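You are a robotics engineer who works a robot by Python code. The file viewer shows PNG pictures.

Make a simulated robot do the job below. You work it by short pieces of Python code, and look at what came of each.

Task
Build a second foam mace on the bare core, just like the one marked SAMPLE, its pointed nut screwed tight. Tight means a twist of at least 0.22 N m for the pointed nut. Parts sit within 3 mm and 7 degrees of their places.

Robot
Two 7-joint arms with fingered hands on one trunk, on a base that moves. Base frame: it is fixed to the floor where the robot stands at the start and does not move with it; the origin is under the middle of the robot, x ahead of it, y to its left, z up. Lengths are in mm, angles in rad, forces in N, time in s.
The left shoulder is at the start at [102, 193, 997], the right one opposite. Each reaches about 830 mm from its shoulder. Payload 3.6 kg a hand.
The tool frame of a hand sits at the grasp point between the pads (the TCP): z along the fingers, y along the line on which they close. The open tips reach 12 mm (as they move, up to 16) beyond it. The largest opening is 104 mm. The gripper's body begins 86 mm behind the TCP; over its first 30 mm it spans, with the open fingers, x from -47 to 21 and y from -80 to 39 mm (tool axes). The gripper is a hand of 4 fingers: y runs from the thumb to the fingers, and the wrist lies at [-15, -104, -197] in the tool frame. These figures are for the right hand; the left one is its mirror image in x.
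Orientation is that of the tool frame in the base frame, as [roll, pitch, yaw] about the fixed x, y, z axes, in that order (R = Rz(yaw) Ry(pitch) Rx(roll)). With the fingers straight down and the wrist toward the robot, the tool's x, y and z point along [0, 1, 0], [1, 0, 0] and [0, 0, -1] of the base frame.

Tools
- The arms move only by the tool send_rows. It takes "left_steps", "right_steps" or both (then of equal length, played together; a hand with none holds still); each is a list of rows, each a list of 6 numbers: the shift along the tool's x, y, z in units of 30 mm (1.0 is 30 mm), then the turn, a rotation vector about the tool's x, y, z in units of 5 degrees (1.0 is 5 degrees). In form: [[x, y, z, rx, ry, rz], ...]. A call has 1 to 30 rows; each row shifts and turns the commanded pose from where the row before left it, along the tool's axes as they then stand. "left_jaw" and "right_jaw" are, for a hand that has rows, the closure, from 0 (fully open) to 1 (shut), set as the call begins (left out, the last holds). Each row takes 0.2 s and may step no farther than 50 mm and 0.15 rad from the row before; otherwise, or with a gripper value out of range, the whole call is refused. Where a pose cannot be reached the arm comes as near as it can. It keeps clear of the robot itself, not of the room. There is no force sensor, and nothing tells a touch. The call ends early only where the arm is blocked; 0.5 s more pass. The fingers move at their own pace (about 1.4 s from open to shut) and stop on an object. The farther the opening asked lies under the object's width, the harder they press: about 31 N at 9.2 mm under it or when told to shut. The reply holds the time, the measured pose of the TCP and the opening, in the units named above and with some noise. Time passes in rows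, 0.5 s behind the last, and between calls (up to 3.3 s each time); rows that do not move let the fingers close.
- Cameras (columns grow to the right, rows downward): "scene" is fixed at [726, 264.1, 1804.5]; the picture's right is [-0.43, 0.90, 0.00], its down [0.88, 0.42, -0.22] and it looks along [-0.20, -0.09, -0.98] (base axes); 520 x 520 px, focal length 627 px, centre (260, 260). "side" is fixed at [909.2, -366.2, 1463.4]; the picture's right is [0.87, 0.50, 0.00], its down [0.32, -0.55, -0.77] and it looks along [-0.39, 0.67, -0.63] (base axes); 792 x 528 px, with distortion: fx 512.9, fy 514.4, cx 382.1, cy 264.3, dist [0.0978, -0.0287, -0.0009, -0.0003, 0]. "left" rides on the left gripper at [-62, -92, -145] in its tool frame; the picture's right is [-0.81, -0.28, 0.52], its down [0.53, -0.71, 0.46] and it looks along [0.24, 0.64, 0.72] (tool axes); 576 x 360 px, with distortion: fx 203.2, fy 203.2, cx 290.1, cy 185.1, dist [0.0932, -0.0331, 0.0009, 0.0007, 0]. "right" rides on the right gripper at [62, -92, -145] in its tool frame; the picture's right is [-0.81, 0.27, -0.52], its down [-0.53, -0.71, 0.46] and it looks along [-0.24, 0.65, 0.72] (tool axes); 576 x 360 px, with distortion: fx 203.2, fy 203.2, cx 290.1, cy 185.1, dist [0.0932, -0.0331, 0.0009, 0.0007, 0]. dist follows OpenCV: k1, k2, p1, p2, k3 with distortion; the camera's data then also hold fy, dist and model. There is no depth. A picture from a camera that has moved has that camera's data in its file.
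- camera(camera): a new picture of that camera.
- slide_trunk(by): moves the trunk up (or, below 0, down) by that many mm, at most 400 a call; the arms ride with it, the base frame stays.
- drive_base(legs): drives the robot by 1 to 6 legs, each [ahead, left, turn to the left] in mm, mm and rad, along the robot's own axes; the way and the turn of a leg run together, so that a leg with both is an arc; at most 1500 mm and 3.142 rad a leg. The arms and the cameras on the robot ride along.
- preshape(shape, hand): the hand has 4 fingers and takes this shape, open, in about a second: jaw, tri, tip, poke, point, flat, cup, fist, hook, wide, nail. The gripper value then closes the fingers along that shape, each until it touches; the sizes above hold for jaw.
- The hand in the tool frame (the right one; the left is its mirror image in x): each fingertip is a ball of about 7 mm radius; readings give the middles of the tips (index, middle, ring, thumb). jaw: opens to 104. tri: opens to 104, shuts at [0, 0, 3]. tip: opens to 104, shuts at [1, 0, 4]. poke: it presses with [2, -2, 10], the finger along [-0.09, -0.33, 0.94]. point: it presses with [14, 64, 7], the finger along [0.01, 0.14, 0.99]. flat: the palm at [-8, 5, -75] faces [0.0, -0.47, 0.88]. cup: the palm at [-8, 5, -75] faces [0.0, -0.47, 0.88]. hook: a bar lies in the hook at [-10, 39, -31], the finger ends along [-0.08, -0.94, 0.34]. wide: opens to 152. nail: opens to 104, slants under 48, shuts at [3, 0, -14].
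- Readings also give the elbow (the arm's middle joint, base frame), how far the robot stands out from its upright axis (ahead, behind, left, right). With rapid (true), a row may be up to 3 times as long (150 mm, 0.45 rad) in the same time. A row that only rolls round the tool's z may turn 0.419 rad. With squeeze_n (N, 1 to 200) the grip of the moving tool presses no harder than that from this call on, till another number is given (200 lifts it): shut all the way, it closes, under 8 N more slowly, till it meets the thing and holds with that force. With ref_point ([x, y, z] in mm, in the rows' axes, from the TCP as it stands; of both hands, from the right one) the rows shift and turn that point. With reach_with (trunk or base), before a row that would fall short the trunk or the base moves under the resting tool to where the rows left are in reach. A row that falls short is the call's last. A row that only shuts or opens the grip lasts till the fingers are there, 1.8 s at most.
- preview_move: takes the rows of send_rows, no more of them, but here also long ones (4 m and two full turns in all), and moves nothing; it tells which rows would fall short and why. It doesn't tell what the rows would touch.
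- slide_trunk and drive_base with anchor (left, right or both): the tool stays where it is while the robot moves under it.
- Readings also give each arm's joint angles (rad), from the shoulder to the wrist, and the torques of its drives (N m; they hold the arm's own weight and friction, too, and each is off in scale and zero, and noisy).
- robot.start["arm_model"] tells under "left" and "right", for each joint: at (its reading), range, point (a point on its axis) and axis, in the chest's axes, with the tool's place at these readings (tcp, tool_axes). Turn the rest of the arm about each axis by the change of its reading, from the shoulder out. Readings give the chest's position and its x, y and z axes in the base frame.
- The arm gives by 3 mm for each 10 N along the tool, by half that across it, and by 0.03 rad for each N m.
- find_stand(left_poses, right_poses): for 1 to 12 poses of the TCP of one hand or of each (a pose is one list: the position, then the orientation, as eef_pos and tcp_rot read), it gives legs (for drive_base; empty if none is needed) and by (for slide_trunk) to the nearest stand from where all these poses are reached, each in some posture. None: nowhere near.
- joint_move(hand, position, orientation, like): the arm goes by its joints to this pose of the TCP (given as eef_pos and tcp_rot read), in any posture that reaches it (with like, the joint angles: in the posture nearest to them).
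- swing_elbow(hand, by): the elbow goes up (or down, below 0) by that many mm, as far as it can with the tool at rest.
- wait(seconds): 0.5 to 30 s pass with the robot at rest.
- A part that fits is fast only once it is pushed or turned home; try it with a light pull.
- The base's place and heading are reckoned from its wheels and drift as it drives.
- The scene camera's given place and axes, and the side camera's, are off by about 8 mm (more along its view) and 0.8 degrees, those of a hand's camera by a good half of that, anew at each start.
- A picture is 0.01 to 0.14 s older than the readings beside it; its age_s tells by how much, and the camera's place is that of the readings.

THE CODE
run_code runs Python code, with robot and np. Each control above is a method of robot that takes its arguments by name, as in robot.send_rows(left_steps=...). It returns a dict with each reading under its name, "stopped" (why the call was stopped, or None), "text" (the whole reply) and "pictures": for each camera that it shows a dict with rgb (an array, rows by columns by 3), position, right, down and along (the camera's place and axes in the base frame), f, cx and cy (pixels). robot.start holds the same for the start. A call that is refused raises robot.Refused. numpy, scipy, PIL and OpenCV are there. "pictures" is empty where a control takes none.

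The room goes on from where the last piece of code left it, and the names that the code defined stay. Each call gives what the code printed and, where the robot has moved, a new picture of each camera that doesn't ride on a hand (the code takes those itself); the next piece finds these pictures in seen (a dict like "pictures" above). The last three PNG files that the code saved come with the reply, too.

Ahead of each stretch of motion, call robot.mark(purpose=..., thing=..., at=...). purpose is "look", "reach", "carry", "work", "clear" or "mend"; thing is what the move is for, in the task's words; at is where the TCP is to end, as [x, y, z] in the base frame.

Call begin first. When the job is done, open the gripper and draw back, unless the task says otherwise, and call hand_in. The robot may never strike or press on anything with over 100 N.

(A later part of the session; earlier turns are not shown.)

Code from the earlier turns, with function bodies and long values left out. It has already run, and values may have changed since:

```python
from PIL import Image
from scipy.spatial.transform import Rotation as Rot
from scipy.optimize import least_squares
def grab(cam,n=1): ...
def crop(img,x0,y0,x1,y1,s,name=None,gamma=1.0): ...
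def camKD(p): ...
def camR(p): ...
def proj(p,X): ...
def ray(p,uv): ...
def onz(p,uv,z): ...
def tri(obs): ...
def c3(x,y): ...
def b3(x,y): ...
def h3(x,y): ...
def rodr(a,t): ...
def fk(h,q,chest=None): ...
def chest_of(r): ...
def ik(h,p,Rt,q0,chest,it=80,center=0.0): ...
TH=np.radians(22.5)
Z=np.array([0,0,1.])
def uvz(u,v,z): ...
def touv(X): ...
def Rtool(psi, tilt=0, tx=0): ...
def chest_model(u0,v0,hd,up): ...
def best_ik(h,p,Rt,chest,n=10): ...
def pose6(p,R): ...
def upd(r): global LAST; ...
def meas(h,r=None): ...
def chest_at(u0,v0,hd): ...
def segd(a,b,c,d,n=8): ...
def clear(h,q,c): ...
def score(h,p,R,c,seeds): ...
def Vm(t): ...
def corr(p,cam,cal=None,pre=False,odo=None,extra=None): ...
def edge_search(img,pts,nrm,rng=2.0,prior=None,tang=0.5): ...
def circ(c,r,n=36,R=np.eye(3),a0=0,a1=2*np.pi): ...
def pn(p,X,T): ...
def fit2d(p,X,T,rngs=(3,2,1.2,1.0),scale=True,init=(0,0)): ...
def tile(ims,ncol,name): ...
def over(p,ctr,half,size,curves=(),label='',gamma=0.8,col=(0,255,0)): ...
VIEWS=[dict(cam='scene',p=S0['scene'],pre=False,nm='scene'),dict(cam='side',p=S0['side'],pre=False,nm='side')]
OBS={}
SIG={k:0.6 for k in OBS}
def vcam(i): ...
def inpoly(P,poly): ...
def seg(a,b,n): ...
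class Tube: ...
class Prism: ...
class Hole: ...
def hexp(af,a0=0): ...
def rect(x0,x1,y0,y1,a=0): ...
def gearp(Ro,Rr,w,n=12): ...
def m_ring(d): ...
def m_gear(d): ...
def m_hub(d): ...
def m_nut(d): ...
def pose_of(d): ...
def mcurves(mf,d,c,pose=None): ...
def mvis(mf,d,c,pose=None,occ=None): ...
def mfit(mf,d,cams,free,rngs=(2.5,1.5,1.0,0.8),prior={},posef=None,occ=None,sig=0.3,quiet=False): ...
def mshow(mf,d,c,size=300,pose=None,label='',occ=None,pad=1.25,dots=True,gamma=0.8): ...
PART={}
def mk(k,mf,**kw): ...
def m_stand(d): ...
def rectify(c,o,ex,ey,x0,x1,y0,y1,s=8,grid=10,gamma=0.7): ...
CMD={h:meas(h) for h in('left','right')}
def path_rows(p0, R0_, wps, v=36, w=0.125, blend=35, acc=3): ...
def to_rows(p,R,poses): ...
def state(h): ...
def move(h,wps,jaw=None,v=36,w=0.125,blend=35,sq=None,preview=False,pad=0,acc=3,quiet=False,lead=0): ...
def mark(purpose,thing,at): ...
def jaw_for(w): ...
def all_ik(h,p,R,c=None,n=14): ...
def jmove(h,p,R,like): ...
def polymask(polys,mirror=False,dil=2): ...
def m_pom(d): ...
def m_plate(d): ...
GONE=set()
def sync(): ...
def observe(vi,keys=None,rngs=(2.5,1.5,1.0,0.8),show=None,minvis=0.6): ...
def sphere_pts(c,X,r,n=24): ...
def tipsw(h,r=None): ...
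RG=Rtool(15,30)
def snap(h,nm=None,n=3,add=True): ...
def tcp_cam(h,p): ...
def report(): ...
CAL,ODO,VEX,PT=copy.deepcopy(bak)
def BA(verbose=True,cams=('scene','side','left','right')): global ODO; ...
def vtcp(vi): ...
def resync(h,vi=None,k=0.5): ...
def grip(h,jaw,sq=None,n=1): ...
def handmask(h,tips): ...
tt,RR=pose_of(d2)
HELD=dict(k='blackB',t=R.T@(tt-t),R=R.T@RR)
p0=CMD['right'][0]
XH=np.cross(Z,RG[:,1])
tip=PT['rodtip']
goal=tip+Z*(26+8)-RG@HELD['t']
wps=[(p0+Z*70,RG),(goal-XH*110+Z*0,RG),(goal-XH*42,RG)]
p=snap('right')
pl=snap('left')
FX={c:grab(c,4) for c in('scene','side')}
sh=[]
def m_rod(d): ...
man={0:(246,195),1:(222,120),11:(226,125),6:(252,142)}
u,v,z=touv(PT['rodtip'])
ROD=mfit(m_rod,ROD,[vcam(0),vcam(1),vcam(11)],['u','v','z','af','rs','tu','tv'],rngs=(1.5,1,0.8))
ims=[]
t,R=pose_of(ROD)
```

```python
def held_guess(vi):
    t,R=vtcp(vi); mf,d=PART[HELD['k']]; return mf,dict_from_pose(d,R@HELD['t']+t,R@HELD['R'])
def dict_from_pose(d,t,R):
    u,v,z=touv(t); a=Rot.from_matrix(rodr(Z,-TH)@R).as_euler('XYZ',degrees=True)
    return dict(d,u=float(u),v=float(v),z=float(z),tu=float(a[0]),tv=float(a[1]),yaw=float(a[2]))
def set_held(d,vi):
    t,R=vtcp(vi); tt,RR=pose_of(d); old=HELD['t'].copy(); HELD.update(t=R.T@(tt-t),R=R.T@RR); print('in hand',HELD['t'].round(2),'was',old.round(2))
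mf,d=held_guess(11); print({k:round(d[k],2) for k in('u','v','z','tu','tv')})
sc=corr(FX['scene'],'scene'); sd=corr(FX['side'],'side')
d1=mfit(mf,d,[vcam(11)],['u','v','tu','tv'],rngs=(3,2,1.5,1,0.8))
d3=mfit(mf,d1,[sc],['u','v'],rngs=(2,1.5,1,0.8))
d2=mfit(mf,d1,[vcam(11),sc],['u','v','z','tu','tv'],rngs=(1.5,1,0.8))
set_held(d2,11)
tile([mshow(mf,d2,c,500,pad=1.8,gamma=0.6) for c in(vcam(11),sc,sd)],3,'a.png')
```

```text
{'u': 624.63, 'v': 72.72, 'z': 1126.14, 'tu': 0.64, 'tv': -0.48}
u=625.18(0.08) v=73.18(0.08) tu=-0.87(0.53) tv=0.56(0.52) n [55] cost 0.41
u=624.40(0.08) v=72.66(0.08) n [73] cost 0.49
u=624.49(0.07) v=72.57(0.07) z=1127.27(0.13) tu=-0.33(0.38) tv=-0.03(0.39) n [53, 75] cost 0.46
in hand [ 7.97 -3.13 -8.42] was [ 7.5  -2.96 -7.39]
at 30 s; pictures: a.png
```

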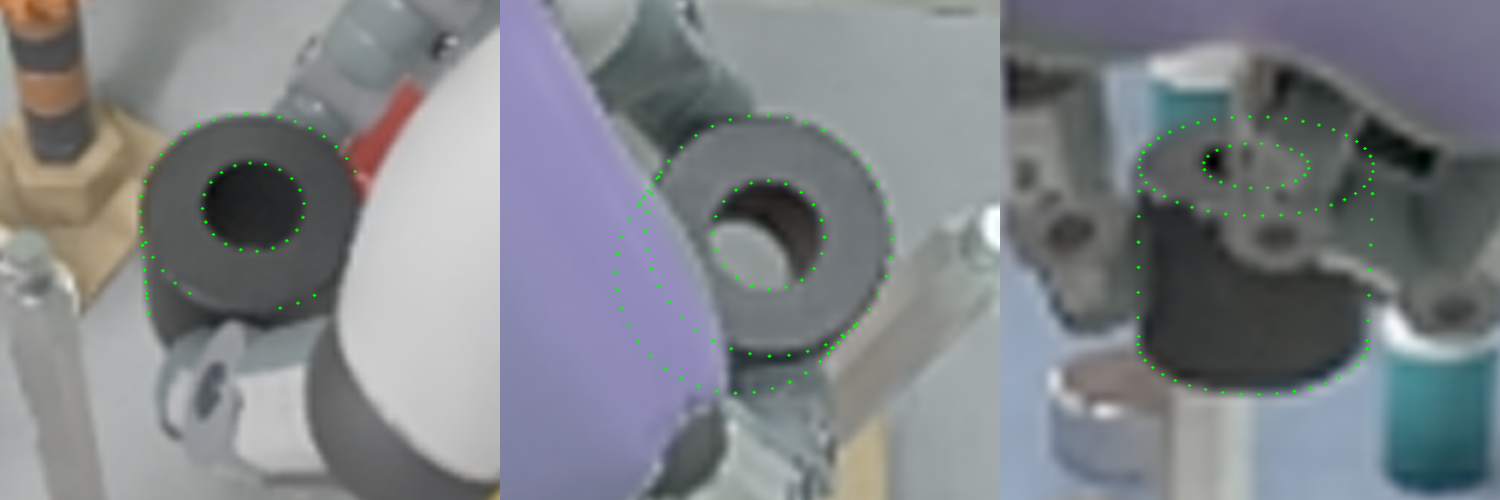

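```python
def tube_curves(s,cam):
    o=[]
    if s.ends[1]: o.append(circ([0,0,s.z1],s.Rt,s.n))
    if s.ends[0]: o.append(circ([0,0,s.z0],s.Ro,s.n))
    if s.ri: o+=[circ([0,0,s.z1],s.ri,20),circ([0,0,s.z0],s.ri,20)]
    a=np.arctan2(cam[1],cam[0]); d=np.hypot(cam[0],cam[1]); Rc=s.Ro+(s.Rt-s.Ro)*(cam[2]-s.z0)/(s.z1-s.z0); b=np.arccos(np.clip(Rc/d,-1,1))
    for t in(a+b,a-b): e=np.array([np.cos(t),np.sin(t),0]); o.append(seg(e*s.Ro+Z*s.z0,e*s.Rt+Z*s.z1,s.ns))
    return o
Tube.curves=tube_curves
def rod_at(z): t,R=pose_of(ROD); return t+R[:,2]*(z-t[2])/R[2,2]
def bottom(d): t,R=pose_of(d); return t-R[:,2]*d['h']
def shift(h,ds,**kw):
    p,R=CMD[h]; return move(h,[(p+np.asarray(x),R) for x in ds],**kw)
b=bottom(d2); e=rod_at(b[2])-b
mark('carry','black grip ring',CMD['right'][0]+rod_at(1084)-b)
shift('right',[e,rod_at(1084)-b],v=16,blend=6,acc=2)
def look(h='right',fixed=('scene','side'),obs=True,n=3):
    p=snap(h,n=n); vi=len(VIEWS)-1; fx={c:corr(grab(c,n),c) for c in fixed}
    return vi,fx
def resect(vi,keys=None,rngs=(3,2,1.2,0.8),quiet=False):
    # pose of this one hand picture from the known parts on the table
    observe(vi,keys,rngs=rngs); ks=[k for (k,j) in OBS if j==vi]; v=VIEWS[vi]
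    if not ks: return
    X=np.array([PT[k] for k in ks]); u=np.array([OBS[(k,vi)] for k in ks]); s=np.array([SIG[(k,vi)] for k in ks])
    def f(x):
        e=((proj(corr(v['p'],v['cam'],extra=x),X)-u)/s[:,None]).ravel()
        return np.r_[np.sign(e)*np.sqrt(4*np.log1p(e*e/4)),x/[.8,.8,.8,1.2,1.2,1.2]]
    r=least_squares(f,np.zeros(6)); VEX[vi]=r.x
    if not quiet: print('  resect',r.x.round(2),'rms %.2f'%np.sqrt(np.mean((r.fun[:-6]*np.repeat(s,2))**2)))
vi,fx=look(); resect(vi)
mf,d=held_guess(vi); print({k:round(d[k],2) for k in('u','v','z','tu','tv')})
d2=mfit(mf,d,[vcam(vi),fx['scene'],fx['side']],['u','v','z','tu','tv'],rngs=(2,1.5,1,0.8)); set_held(d2,vi)
b=bottom(d2); print('bottom',touv(b),'off',touv(b-rod_at(b[2])))
tile([mshow(mf,d2,c,500,pad=1.8,gamma=0.6) for c in(vcam(vi),fx['scene'],fx['side'])],3,'a.png')
```

```text
right t=31.6 uvz [ 619.   107.9 1098.9] err [2.  0.6 1.8] [-0.21 -0.03  0.11] open 25.5 tips [0.8, 16.8, 4.1] [0.7, -23.7, 2.8] 
   q [ 1.7   0.52 -0.95  2.26  1.03 -1.52  1.5 ] elbow [ 565. -278. 1115.] chest z 1199.6
r13 brownA(1.1,0.1|0.71) brownB(0.9,-0.1|0.76) grey(1.1,0.0|0.53) yellow(0.6,-0.1|0.70) white(0.6,-0.1|0.70) nuttip(0.7,0.1|0.61) plate(0.7,0.4|0.38)
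  resect [-1.05  0.21  0.46  0.05 -0.78  0.74] rms 0.12
{'u': 615.03, 'v': 110.19, 'z': 1109.89, 'tu': -0.26, 'tv': -0.06}
u=614.65(0.06) v=110.23(0.06) z=1110.65(0.09) tu=-0.44(0.34) tv=-0.55(0.30) n [54, 74, 83] cost 0.56
in hand [ 8.46 -3.49 -9.  ] was [ 7.97 -3.13 -8.42]
bottom [ 614.901  110.029 1084.648] off [ 0.395 -0.851  0.   ]
at 32 s; pictures: scene, side, a.png
```

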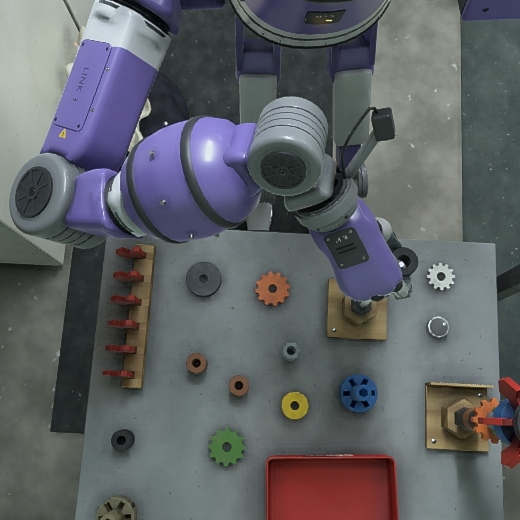

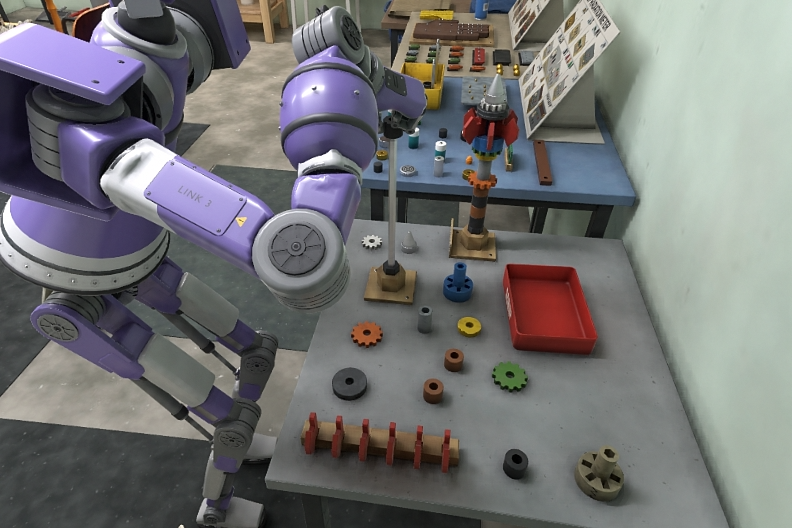

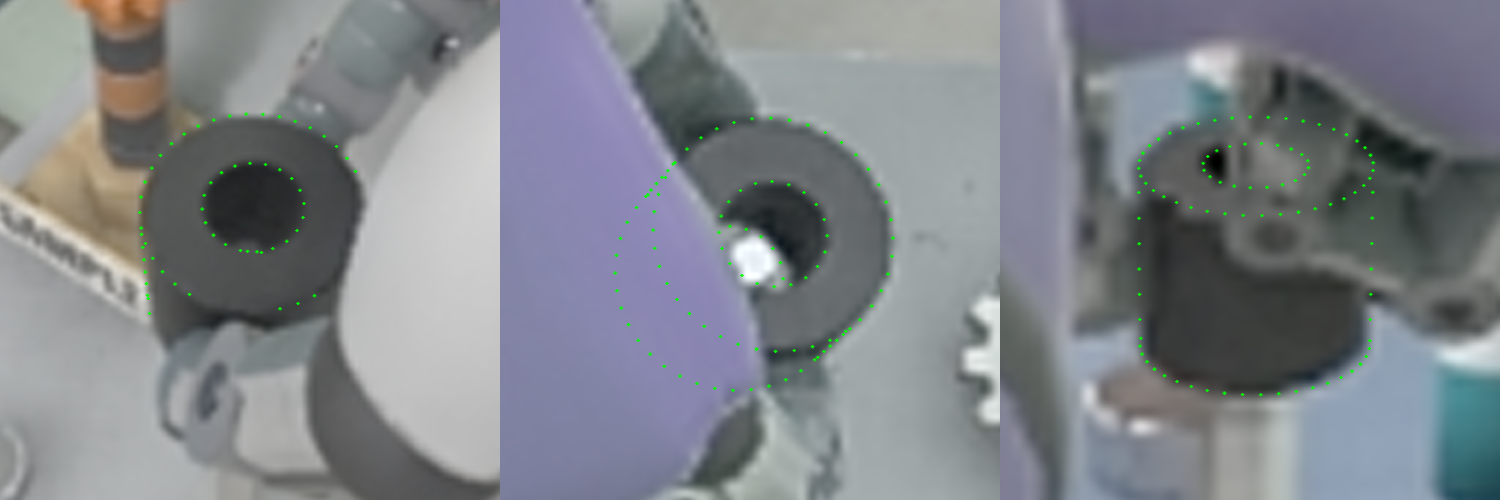

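```python
e=rod_at(b[2])-b
mark('carry','black grip ring',CMD['right'][0]+rod_at(1066)-b)
shift('right',[e*1.1-Z*3,e*1.1-Z*(b[2]-1066)],v=7,blend=2,acc=1)
def check(show=True,cams=('scene','side'),free=('u','v','z','tu','tv'),rngs=(2,1.5,1,0.8),pad=1.8,prior={}):
    global vi,fx,d2,b
    vi,fx=look(fixed=cams); resect(vi)
    mf,d=held_guess(vi); print('guess',{k:round(d[k],2) for k in('u','v','z','tu','tv','yaw')})
    cs=[vcam(vi)]+[fx[c] for c in cams]
    d2=mfit(mf,d,cs,list(free),rngs=rngs,prior=prior); set_held(d2,vi)
    b=bottom(d2); print('bottom',touv(b),'off',touv(b-rod_at(b[2])))
    if show: tile([mshow(mf,d2,c,500,pad=pad,gamma=0.6) for c in cs],3,'a.png')
check()
```

```text
right t=32.6 uvz [ 620.6  110.3 1079.6] err [4.1 2.  1.1] [-0.21 -0.03  0.11] open 26.2 tips [0.3, 17.2, 3.4] [1.7, -23.0, 2.4] 
   q [ 1.66  0.53 -0.98  2.27  0.98 -1.5   1.5 ] elbow [ 557. -279. 1102.] chest z 1199.7
r14 brownA(-0.3,-0.6|0.76) brownB(-0.2,-0.5|0.77) grey(0.2,-0.4|0.40) yellow(-0.2,-0.3|0.64) white(0.3,-0.4|0.74) nuttip(0.7,-0.6|0.46) plate(0.0,-0.3|0.45)
  resect [-0.35  0.19 -0.68 -0.51  0.14 -0.34] rms 0.14
guess {'u': 614.8, 'v': 111.34, 'z': 1091.56, 'tu': -0.45, 'tv': -0.49, 'yaw': 0.09}
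u=615.44(0.06) v=111.98(0.07) z=1092.09(0.09) tu=-2.40(0.34) tv=2.84(0.31) n [52, 75, 88] cost 0.61
in hand [ 9.11 -2.7  -9.24] was [ 8.46 -3.49 -9.  ]
bottom [ 614.155  110.893 1066.146] off [-0.342 -0.03   0.   ]
at 33 s; pictures: scene, side, a.png
```

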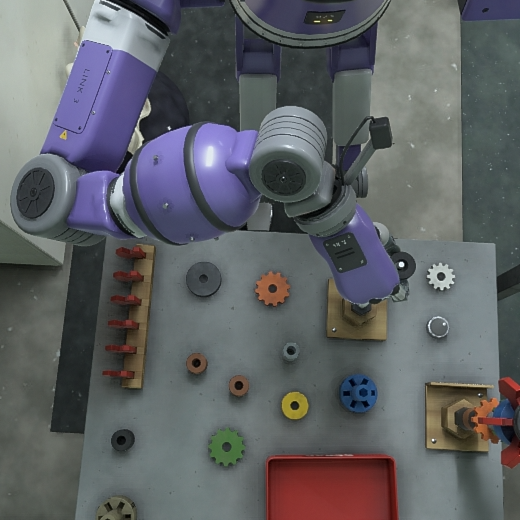

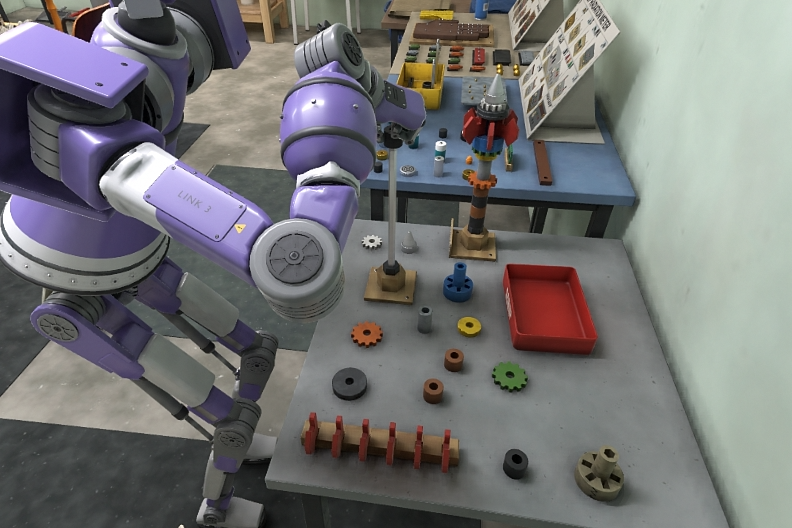

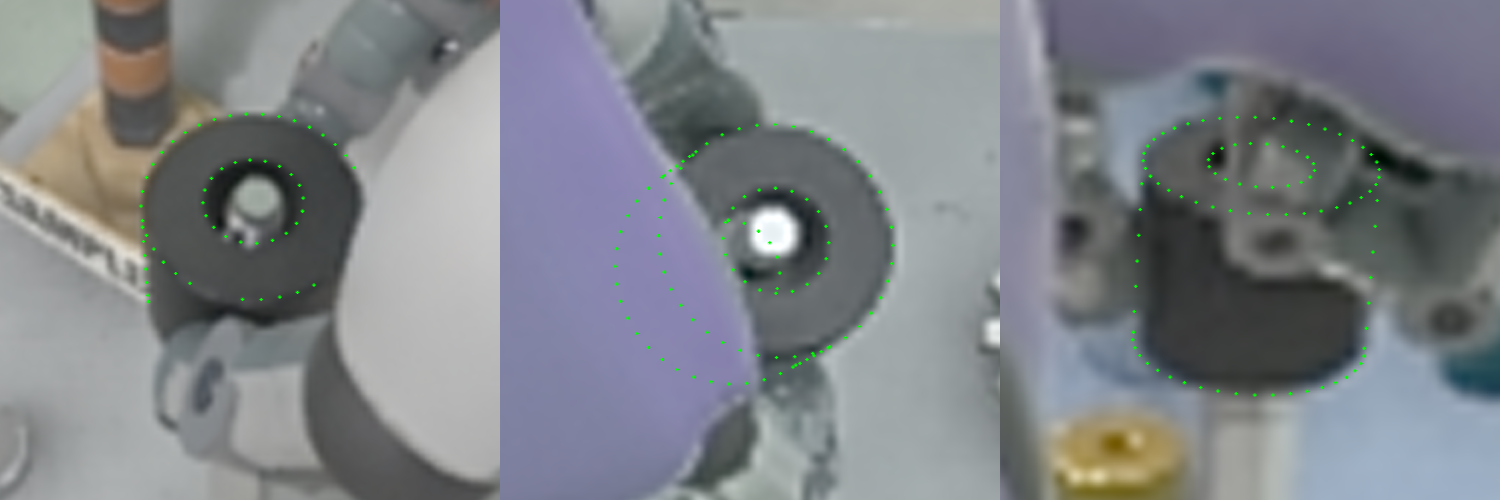

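```python
tt,RR=pose_of(d2); mid=tt-RR[:,2]*13; e=rod_at(mid[2])-mid; print(touv(e))
mark('carry','black grip ring',CMD['right'][0]+rod_at(815)-mid)
shift('right',[e-Z*8,rod_at(mid[2]-110)-mid],v=20,blend=4,acc=3)
check()
print(fx['scene']['r']['text'])
crop(VIEWS[vi]['p']['rgb'],150,60,450,330,3.5,'b.png',0.7);
```

```text
[-0.297 -0.543  0.   ]
right t=34.7 uvz [618.3 110.9 970.6] err [2.1 3.  2.1] [-0.21 -0.03  0.11] open 27.0 tips [0.3, 17.2, 3.4] [0.0, -23.6, 1.7] 
   q [ 1.41  0.6  -1.13  2.27  0.69 -1.3   1.46] elbow [ 519. -300. 1042.] chest z 1200.5
r15 grey(0.2,-0.9|0.42) white(0.2,-1.0|0.77) nuttip(0.5,-0.9|0.48) plate(0.5,-0.4|0.42)
  resect [-0.44  1.19 -0.04 -0.76 -0.27 -0.7 ] rms 0.18
guess {'u': 613.34, 'v': 112.41, 'z': 981.66, 'tu': -2.32, 'tv': 2.8, 'yaw': 0.09}
u=613.30(0.07) v=111.77(0.08) z=981.25(0.14) tu=-0.34(0.39) tv=0.06(0.33) n [51, 89, 77] cost 0.56
in hand [ 8.38 -2.9  -9.19] was [ 9.11 -2.7  -9.24]
bottom [613.278 111.621 955.252] off [-1.165  0.442  0.   ]
taken
at 35 s; pictures: scene, side, a.png, b.png
```

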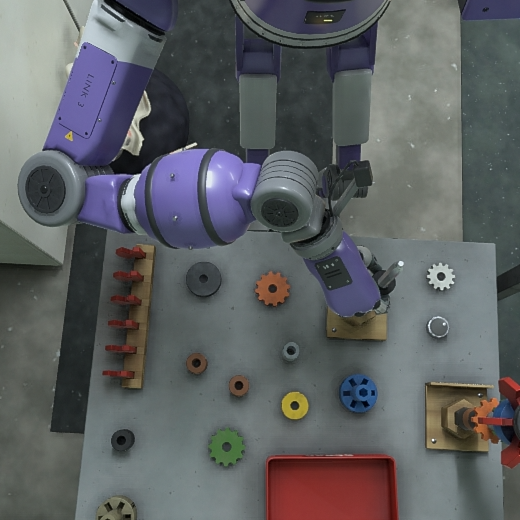

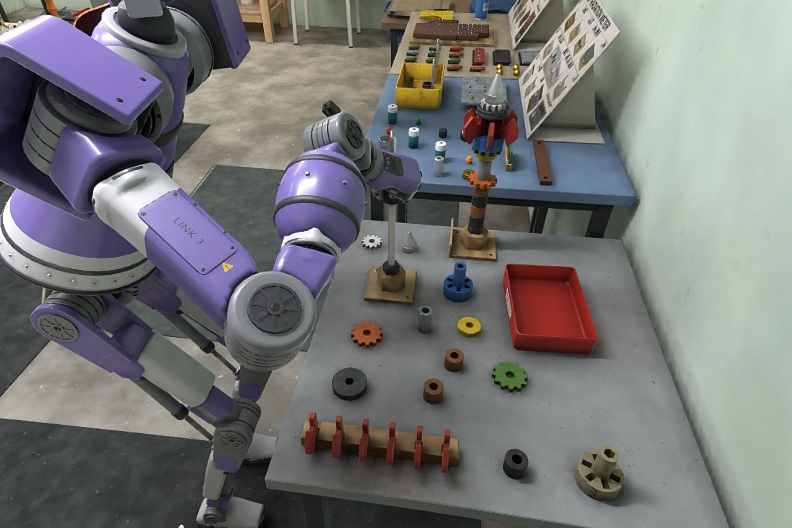

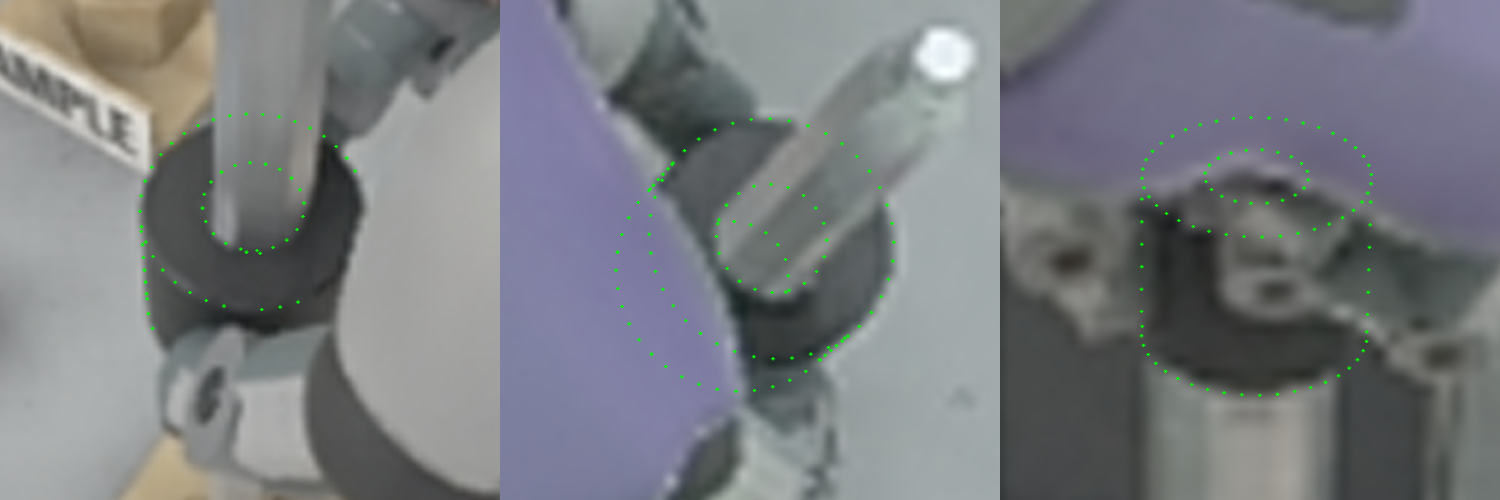

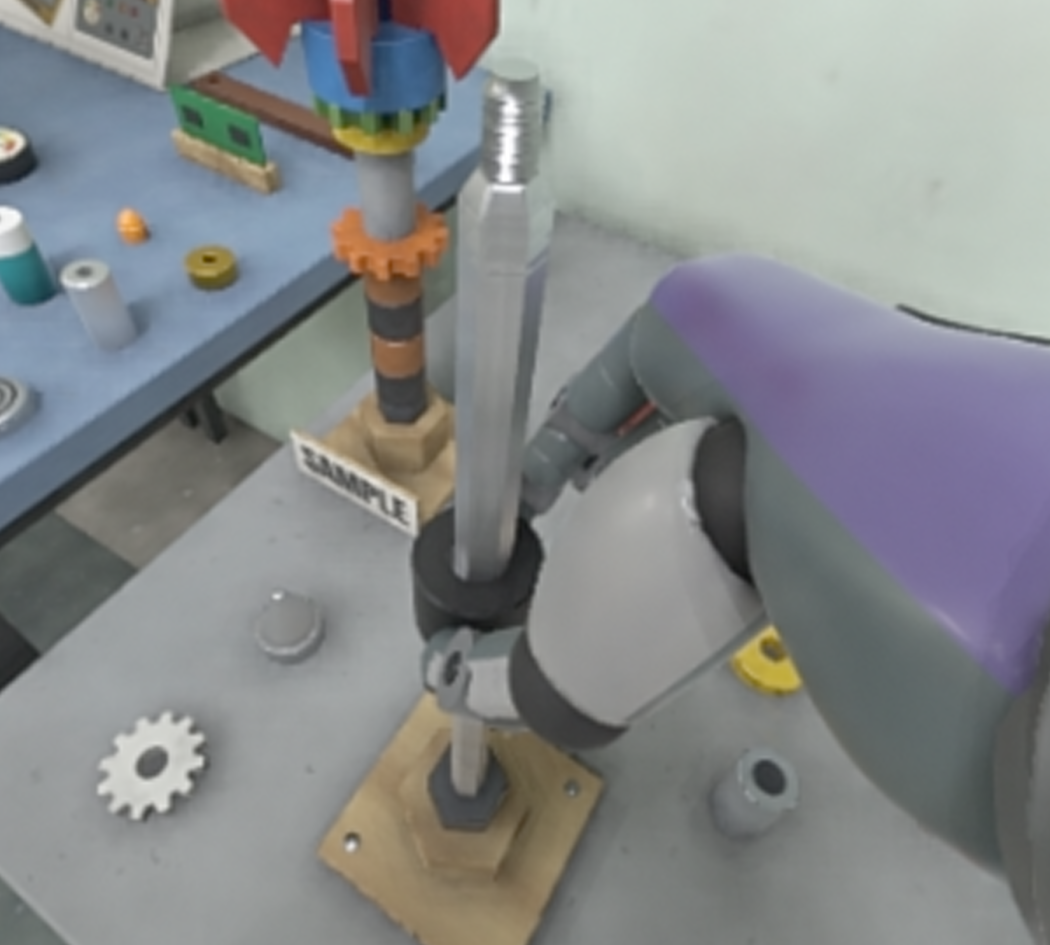

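```python
def stud_px(c):
    g=c['rgb'].mean(2); uv=proj(c,PT['rodtip'])[0]; x0,y0=int(uv[0])-7,int(uv[1])-7; w=np.clip(g[y0:y0+15,x0:x0+15]-195,0,None)
    if w.sum()<50: return None
    yy,xx=np.mgrid[:15,:15]; return np.array([(w*xx).sum()/w.sum()+x0,(w*yy).sum()/w.sum()+y0])
STUD0=stud_px(vcam(0)); print(STUD0,stud_px(fx['scene']),proj(vcam(0),PT['rodtip']))
V15=vi
Image.fromarray(rectify(vcam(vi),rod_at(1000)*[1,1,0],XH,Z,-20,20,1040,1105,14,5,0.9)).save('b.png')
ZS=801.15
e=rod_at(b[2])-b
mark('carry','black grip ring',CMD['right'][0]+rod_at(ZS+1)-b)
shift('right',[e-Z*10,rod_at(ZS+1.5)-b],v=22,blend=4,acc=3)
check()
```

```text
[400.887 263.898] [400.463 263.1  ] [[400.712 263.848]]
right t=36.9 uvz [618.9 107.6 816.4] err [ 1.6 -0.2  0.5] [-0.08 -0.05  0.2 ] open 27.0 tips [1.4, 17.6, 4.0] [0.0, -23.6, 1.7] 
   q [ 1.13  0.61 -1.27  2.02  0.36 -0.94  1.41] elbow [ 465. -306.  985.] chest z 1199.2
r16 white(0.6,-0.9|0.71) nuttip(0.6,-0.5|0.48) plate(-0.5,-1.4|0.34)
  resect [-0.04  0.69 -0.97 -0.15 -0.12 -0.43] rms 0.25
guess {'u': 614.78, 'v': 109.97, 'z': 829.19, 'tu': -0.35, 'tv': 0.05, 'yaw': 0.02}
u=615.09(0.10) v=110.15(0.09) z=828.28(0.19) tu=2.51(0.46) tv=0.12(0.37) n [53, 67, 72] cost 0.58
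in hand [ 8.   -2.56 -8.35] was [ 8.38 -2.9  -9.19]
bottom [615.033 111.29  802.302] off [ 0.664 -0.243  0.   ]
at 37 s; pictures: scene, side, b.png, a.png
```

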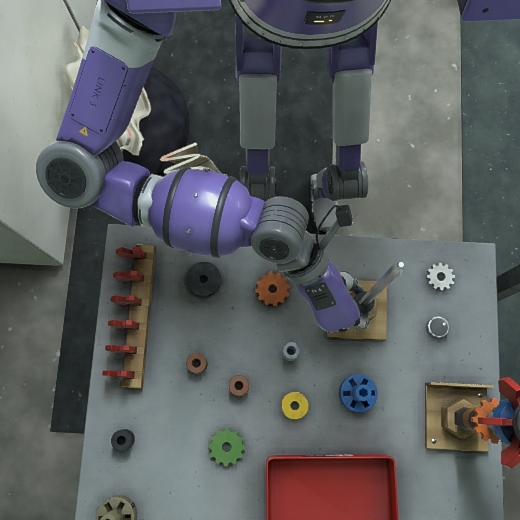

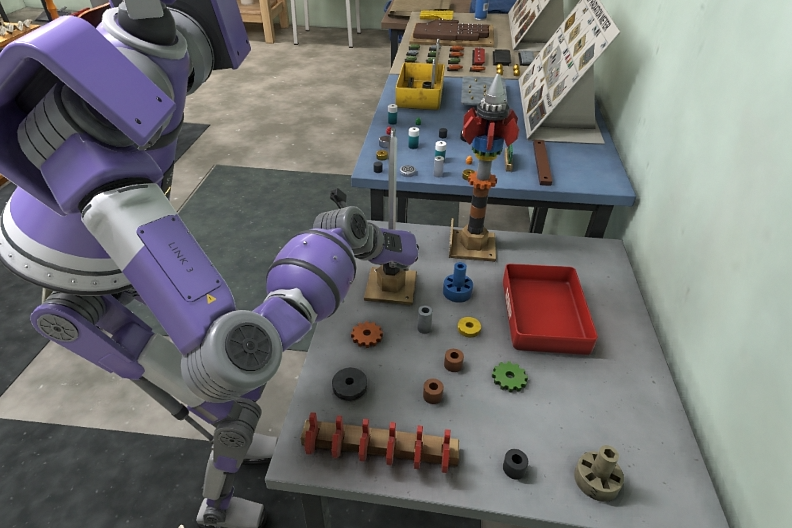

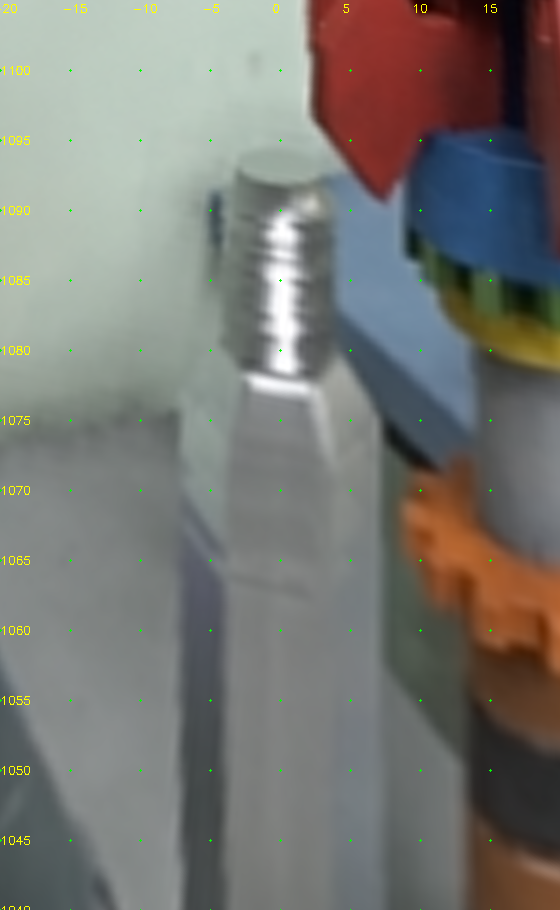

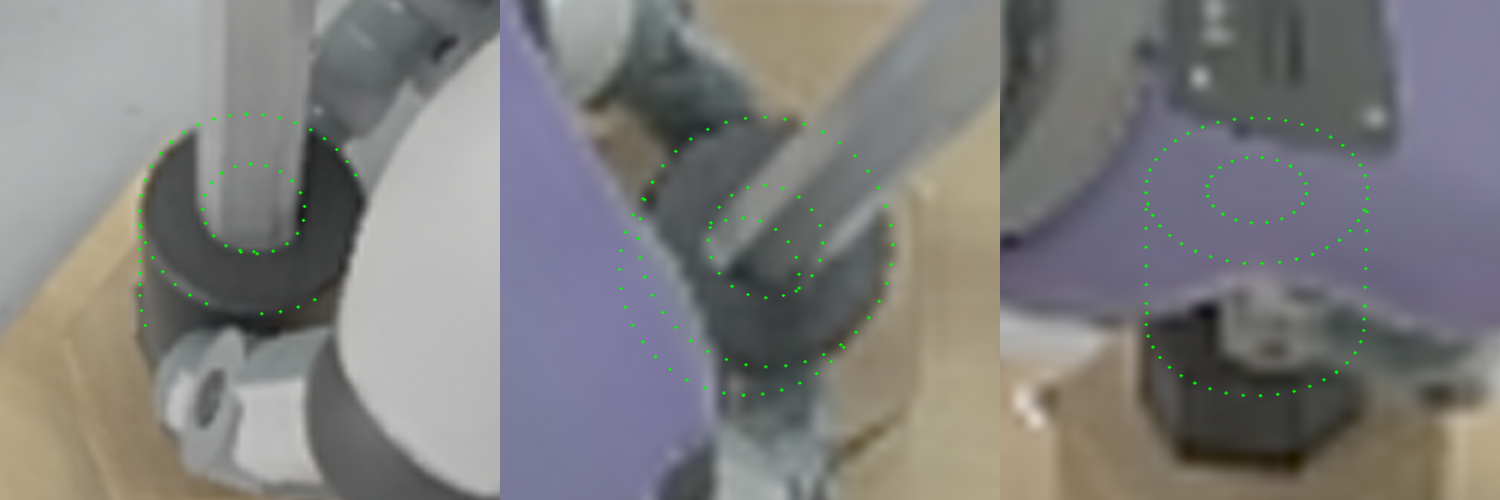

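```python
PIN=np.array([0.5,-1.5,3.7])
STACK=[('blackB',ZS,ZS+26)]
def pick(k,R,dz,via=(),jaw=0.42,lead=0,name=None,sq=10,hover=45,ctr=None,close=True,h='right'):
    g=(PT[k] if ctr is None else ctr)-Z*dz-R@(PIN*([1,1,1] if h=='right' else [-1,1,1]))
    mark('reach',name or k,g)
    wps=list(via)+[(g+Z*hover,R),(g+Z*12,R),(g,R)]
    move(h,wps,jaw=jaw,lead=lead,blend=40)
    if close: take(k,sq,h)
def take(k,sq=10,h='right',rngs=(4,2.5,1.5,1,0.8)):
    global vi,d2
    grip(h,1.0,sq); GONE.add(k)
    p=snap(h); vi=len(VIEWS)-1; resect(vi)
    mf,d=PART[k]; d=dict(d,tu=0,tv=0,yaw=d.get('yaw',0)); t,R=vtcp(vi)
    tp=p['tips']; mid=t+R@((tp[0]+tp[3])/2); print('tips mid',touv(mid).round(1),'part was',touv(PT[k]).round(1))
    y=R[:,1]; dd=touv(y*((mid-PT[k])@y)); d['u']+=dd[0]; d['v']+=dd[1]
    d2=mfit(mf,d,[vcam(vi)],['u','v']+(['yaw'] if mf in(m_gear,m_hub) else []),rngs=rngs)
    HELD.update(k=k,t=np.zeros(3)); set_held(d2,vi); resync(h,vi)
    tile([mshow(mf,d2,vcam(vi),500,pad=1.8,gamma=0.6)],1,'b.png')
def release(jaw,name,away,h='right'):
    p,R=CMD[h]; mark('clear',name,p+away[-1]); 
resync('right',vi)
p0=CMD['right'][0]
mark('clear','black grip ring',p0-XH*45+Z*25)
grip('right',0.42)
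pick('brownB',RG,11.5,via=[(p0-XH*45+Z*25,RG)],name='brown grip ring',hover=65)
```

```text
right t=38.4 uvz [619.  107.7 816.5] err [ 0.8 -0.5 -0.5] [-0.05 -0.13 -0.07] open 59.5 tips [-0.5, 37.1, 3.7] [-0.5, -37.5, 3.4] 
   q [ 1.13  0.61 -1.27  2.02  0.36 -0.94  1.41] elbow [ 465. -306.  985.] chest z 1199.2
right t=41.1 uvz [752.  -85.1 757.9] err [ 1.6 -1.  -0.4] [-0.1   0.    0.17] open 59.5 tips [-0.5, 37.1, 3.7] [-0.5, -37.5, 3.4] 
   q [ 1.33  0.87 -1.42  1.46  1.43 -0.35  0.42] elbow [ 470. -371. 1050.] chest z 1199.4
right t=43.2 uvz [751.8 -85.3 758.3] err [ 1.4 -1.1  0. ] [-0.14 -0.07  0.02] open 23.4 tips [0.9, 16.7, 3.4] [-0.5, -23.2, 3.6] 
   q [ 1.33  0.87 -1.42  1.46  1.42 -0.35  0.42] elbow [ 470. -370. 1050.] chest z 1199.5
r17 brownA(0.5,0.0|0.48) grey(-0.3,-1.9|0.34) yellow(0.0,-0.6|0.61) hub(-0.2,-0.5|0.41) plate(1.6,-1.2|0.54)
  resect [ 0.03  0.39  0.62 -0.14 -1.12 -0.14] rms 0.35
tips mid [747.3 -83.5 754.9] part was [748.3 -82.4 766.8]
u=746.43(0.07) v=-83.32(0.06) n [55] cost 0.41
in hand [ 6.5  -4.03 -6.65] was [0. 0. 0.]
at 43 s; pictures: scene, side, b.png
```

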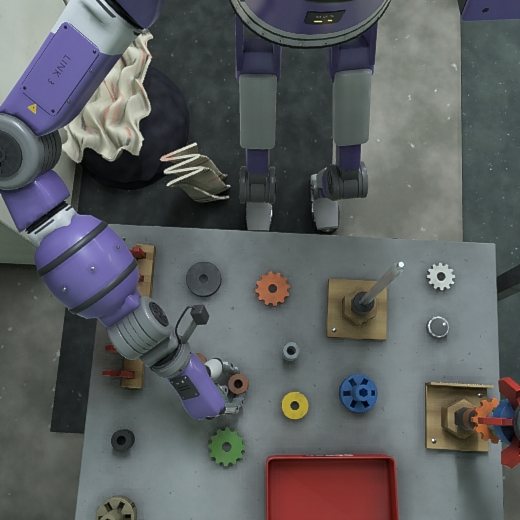

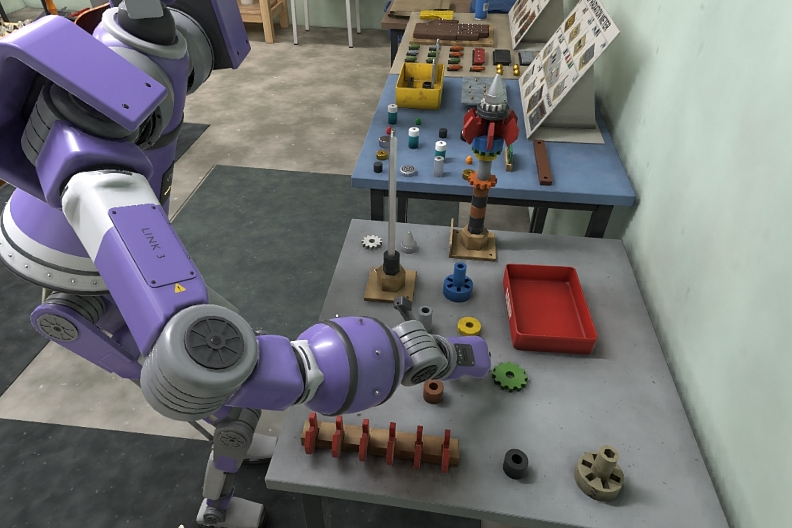

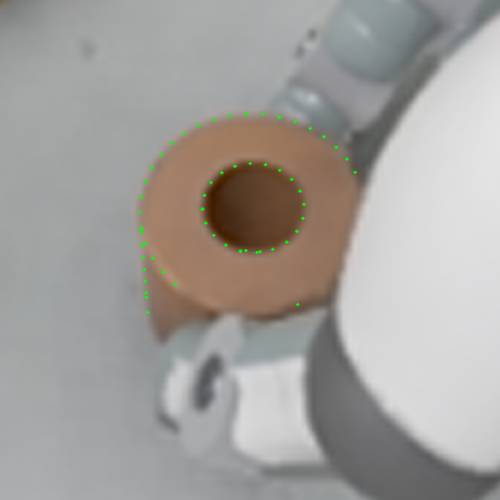

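```python
def carry_over(name,R=None,gap=7,lift=70,via=None,h='right',side=None,**kw):
    p0,Rc=CMD[h]; R=Rc if R is None else R; mf,d=PART[HELD['k']]
    bt=HELD['t']-HELD['R'][:,2]*d['h']; goal=pose_of(ROD)[0]+Z*gap-R@bt
    dirn=(p0-goal)*[1,1,0] if side is None else side; L=np.linalg.norm(dirn); dirn=dirn/L
    mark('carry',name,goal)
    wps=[(p0+Z*lift,Rc)]+(list(via) if via else [(goal+dirn*min(115,L)+Z*12,R)])+[(goal,R)]
    move(h,wps,blend=60); check(**kw)
def slide_on(name,zb,v=22,h='right',stop=None):
    e=rod_at(b[2])-b; p0,R=CMD[h]; mark('carry',name,p0+rod_at(zb)-b)
    poses=path_rows(p0,R,[(p0+e-Z*2,R),(p0+rod_at(1064)-b,R)],v=10,blend=3,acc=1)
    if zb<1064:
        p1=poses[-1][0]; poses+=path_rows(p1,R,[(p0+rod_at(zb)-b,R)],v=v,acc=2)
    rows=to_rows(p0,R,poses); r=upd(robot.send_rows(**{h+'_steps':rows})); CMD[h]=poses[-1]; state(h)
    if r['stopped']: print(r['text']); CMD[h]=meas(h)
carry_over('brown grip ring')
```

```text
right t=47.0 uvz [ 620.8  110.7 1118.8] err [1.8 1.  0.9] [-0.16 -0.05 -0.06] open 23.1 tips [0.9, 16.7, 3.4] [0.7, -22.7, 2.6] 
   q [ 2.    0.61 -1.21  2.23  1.16 -1.32  1.62] elbow [ 562. -299. 1195.] chest z 1201.6
r18 brownA(-0.5,-0.7|0.78) grey(-0.2,-0.6|0.51) yellow(-0.5,-0.6|0.58) white(-0.3,-0.6|0.69) nuttip(-0.2,-0.2|0.62) plate(-0.3,-0.4|0.47)
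  resect [ 0.31  0.47 -0.21 -0.69  0.84  0.32] rms 0.10
guess {'u': 615.77, 'v': 111.93, 'z': 1126.85, 'tu': -0.12, 'tv': 0.03, 'yaw': -0.06}
u=616.33(0.06) v=112.50(0.07) z=1127.59(0.10) tu=0.87(0.35) tv=1.48(0.31) n [54, 73, 82] cost 0.56
in hand [ 7.23 -3.34 -7.09] was [ 6.5  -4.03 -6.65]
bottom [ 615.66   112.897 1101.606] off [1.146 2.057 0.   ]
at 47 s; pictures: scene, side, a.png
```

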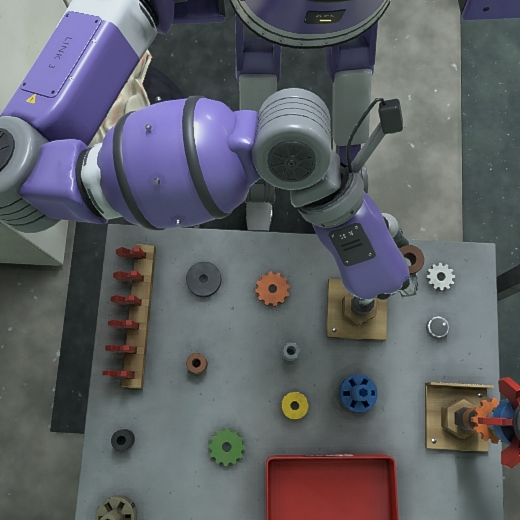

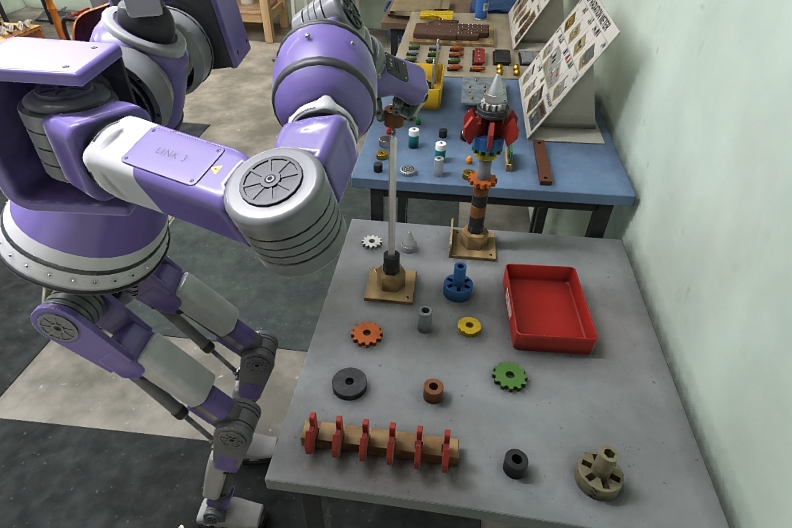

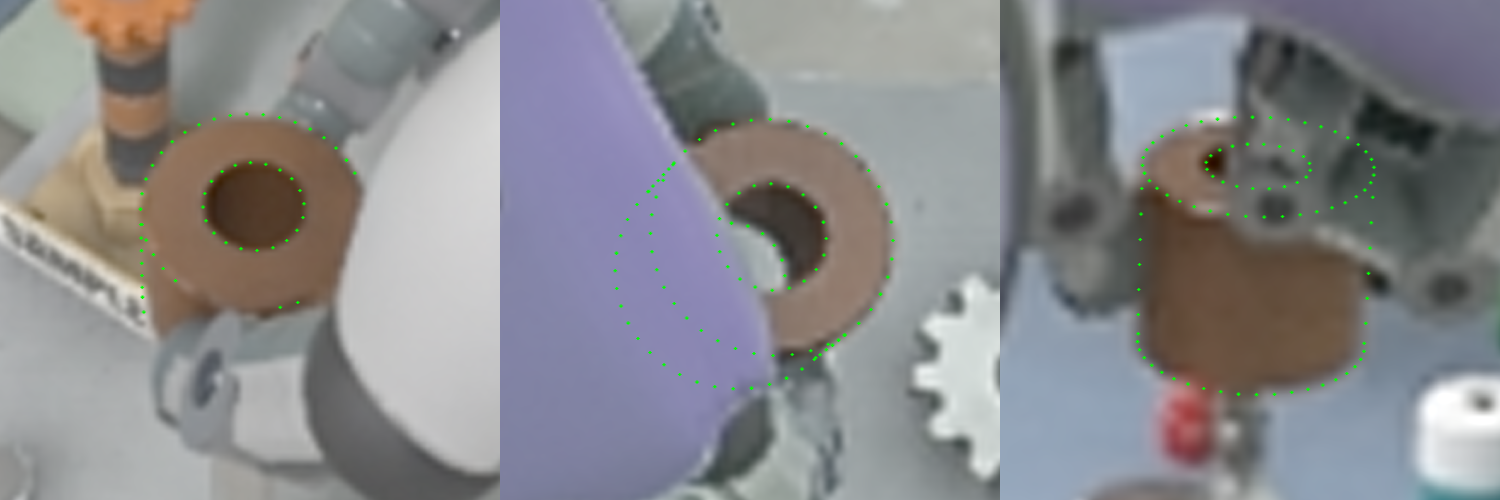

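```python
def slide_on(name,zb,v=22,h='right',zc=1064):
    e=rod_at(b[2])-b; p0,R=CMD[h]; mark('carry',name,p0+rod_at(zb)-b); poses=[]
    if b[2]>1080:
        poses=path_rows(p0,R,[(p0+e-Z*2,R),(p0+rod_at(max(zc,zb))-b,R)],v=10,blend=3,acc=1)
        if zb<zc: poses+=path_rows(poses[-1][0],R,[(p0+rod_at(zb)-b,R)],v=v,acc=2)
    else: poses=path_rows(p0,R,[(p0+e-Z*min(10,(b[2]-zb)/2),R),(p0+rod_at(zb)-b,R)],v=v,blend=4,acc=2)
    rows=to_rows(p0,R,poses); r=upd(robot.send_rows(**{h+'_steps':rows})); CMD[h]=poses[-1]; state(h)
    if r['stopped']: print(r['text']); CMD[h]=meas(h)
slide_on('brown grip ring',1060); check(); print('stud',stud_px(fx['scene'])-STUD0)
```

```text
right t=48.4 uvz [ 621.5  109.7 1076.6] err [3.6 2.  0.3] [-0.09  0.13  0.15] open 23.2 tips [0.9, 16.7, 3.4] [0.7, -22.7, 2.6] 
   q [ 1.9   0.64 -1.26  2.27  1.04 -1.27  1.64] elbow [ 559. -308. 1168.] chest z 1201.6
r19 brownA(-0.6,-0.7|0.74) grey(-0.2,-0.6|0.43) yellow(-0.3,-0.5|0.62) white(-0.0,-0.8|0.73) nuttip(-0.2,-0.4|0.63) plate(-0.3,-0.8|0.43)
  resect [ 0.36  0.6  -0.32 -0.96 -0.05 -0.6 ] rms 0.10
guess {'u': 615.53, 'v': 110.15, 'z': 1085.86, 'tu': 0.93, 'tv': 1.47, 'yaw': -0.04}
u=615.83(0.07) v=110.03(0.08) z=1085.93(0.11) tu=-1.48(0.35) tv=1.23(0.35) n [49, 70, 83] cost 0.70
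in hand [ 7.1  -3.07 -7.25] was [ 7.23 -3.34 -7.09]
bottom [ 615.274  109.361 1059.943] off [ 0.78  -1.575  0.   ]
stud [-0.1    0.058]
at 48 s; pictures: scene, side, a.png
```

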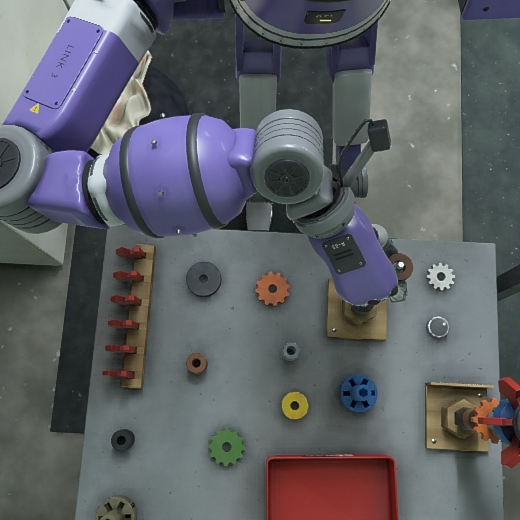

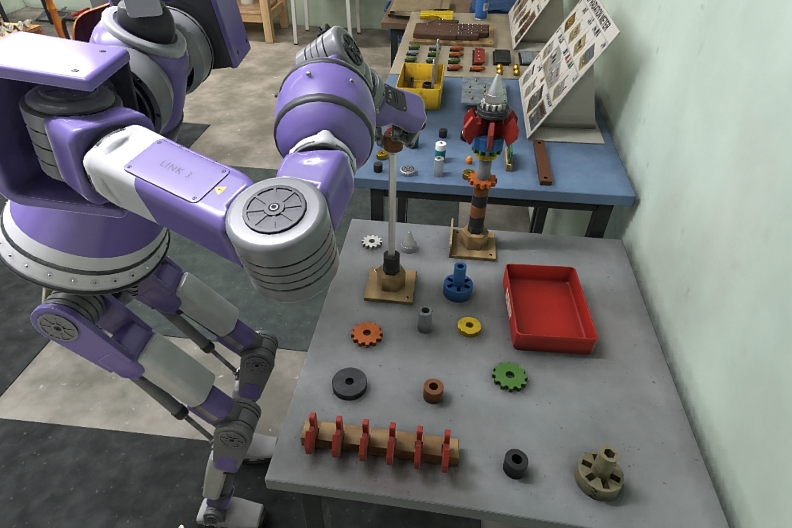

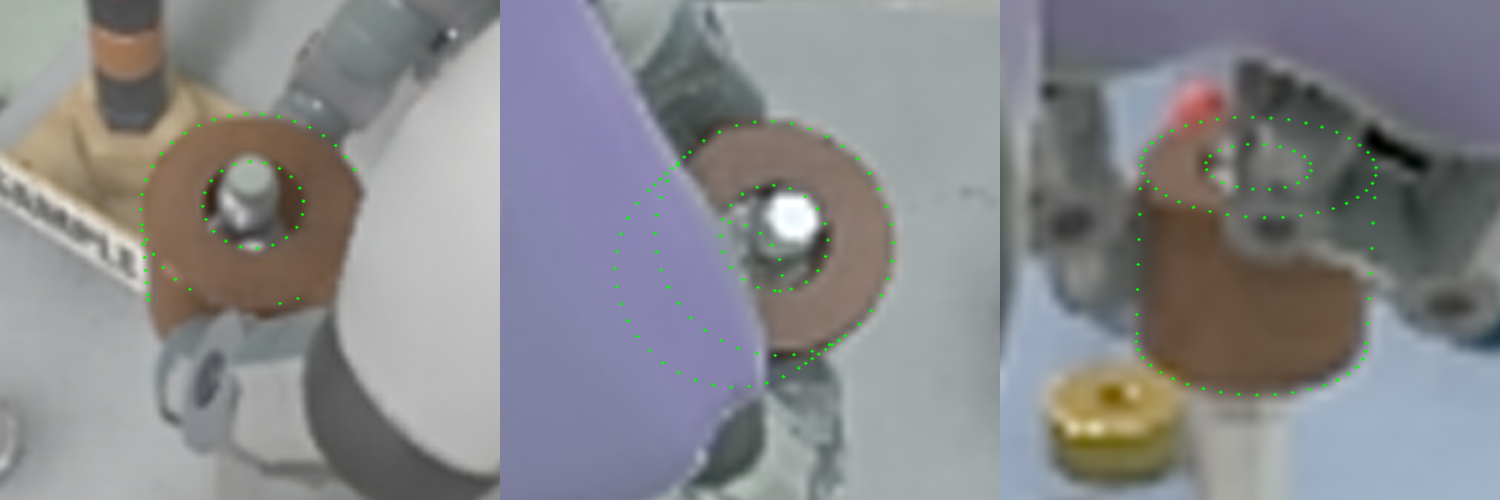

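```python
def soften(k=0.7):
    global b
    tt,RR=pose_of(d2); mid=tt-RR[:,2]*d2['h']/2; e=mid-rod_at(mid[2]); b=rod_at(b[2])+k*e
def let_go(name,jaw,up=25,h='right'):
    p0,R=CMD[h]; xh=np.cross(Z,R[:,1])*(1 if h=='right' else -1); away=p0-xh*48+Z*up
    mark('clear',name,away); grip(h,jaw); return [(away,R)]
soften(); slide_on('brown grip ring',ZS+26+1.0)
check(cams=('scene',)); resync('right',vi)
assert abs(b[2]-(ZS+26))<4
via=let_go('brown grip ring',0.42)
pick('blackA',RG,11.5,via=via+[(uvz(760,-130,860),RG)],name='black grip ring',hover=65)
```

```text
right t=51.2 uvz [617.8 112.6 844.6] err [0.8 3.5 0.1] [ 0.1  -0.13  0.03] open 25.3 tips [0.4, 16.7, 4.6] [-1.2, -23.0, 2.4] 
   q [ 1.43  0.64 -1.55  2.09  0.38 -0.93  1.67] elbow [ 515. -309. 1040.] chest z 1198.4
r20 white(0.9,-1.0|0.73) nuttip(0.8,-0.7|0.50) plate(-0.3,-1.3|0.40)
  resect [-0.37  0.84 -0.89 -0.44 -0.35 -0.35] rms 0.24
guess {'u': 613.66, 'v': 112.81, 'z': 856.1, 'tu': -1.36, 'tv': 1.13, 'yaw': 0.0}
u=613.84(0.10) v=112.69(0.09) z=854.86(0.23) tu=-0.29(0.42) tv=-1.17(0.39) n [48, 75] cost 0.61
in hand [ 6.34 -2.94 -6.26] was [ 7.1  -3.07 -7.25]
bottom [614.373 112.557 828.867] off [-0.009  1.086  0.   ]
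right t=52.8 uvz [618.8 111.  843.8] err [ 1.5 -0.2 -2.5] [-0.21 -0.   -0.04] open 61.7 tips [-0.3, 37.6, 4.8] [-0.2, -38.5, 2.4] 
   q [ 1.43  0.64 -1.55  2.08  0.38 -0.93  1.67] elbow [ 512. -310. 1036.] chest z 1198.3
right t=56.7 uvz [ 840.9 -267.3  769.4] err [-1.2 -0.4 10.9] [ 0.18 -0.14 -0.29] open 62.1 tips [-0.3, 37.6, 4.8] [-0.2, -38.5, 2.4] 
   q [ 1.49  0.56 -1.2   0.18  2.34 -1.01 -0.89] elbow [ 534. -286. 1054.] chest z 1198.4
right t=58.8 uvz [ 841.1 -267.6  769.3] err [-1.  -0.7 10.8] [ 0.01  0.03 -0.34] open 24.1 tips [0.2, 16.9, 3.7] [-0.1, -23.9, 2.9] 
   q [ 1.49  0.56 -1.2   0.18  2.34 -1.01 -0.89] elbow [ 534. -286. 1054.] chest z 1198.3
r21 brownA(1.5,-0.1|0.49) yellow(1.0,-0.2|0.58) green(0.8,0.0|0.66)
  resect [-0.7  -0.16 -0.16 -0.47 -0.41 -0.57] rms 0.05
tips mid [ 836.2 -266.1  766.2] part was [ 840.1 -265.   767. ]
u=836.35(0.08) v=-265.60(0.07) n [44] cost 0.19
in hand [ 0.84 -3.25  2.81] was [0. 0. 0.]
at 59 s; pictures: scene, side, a.png, b.png
```

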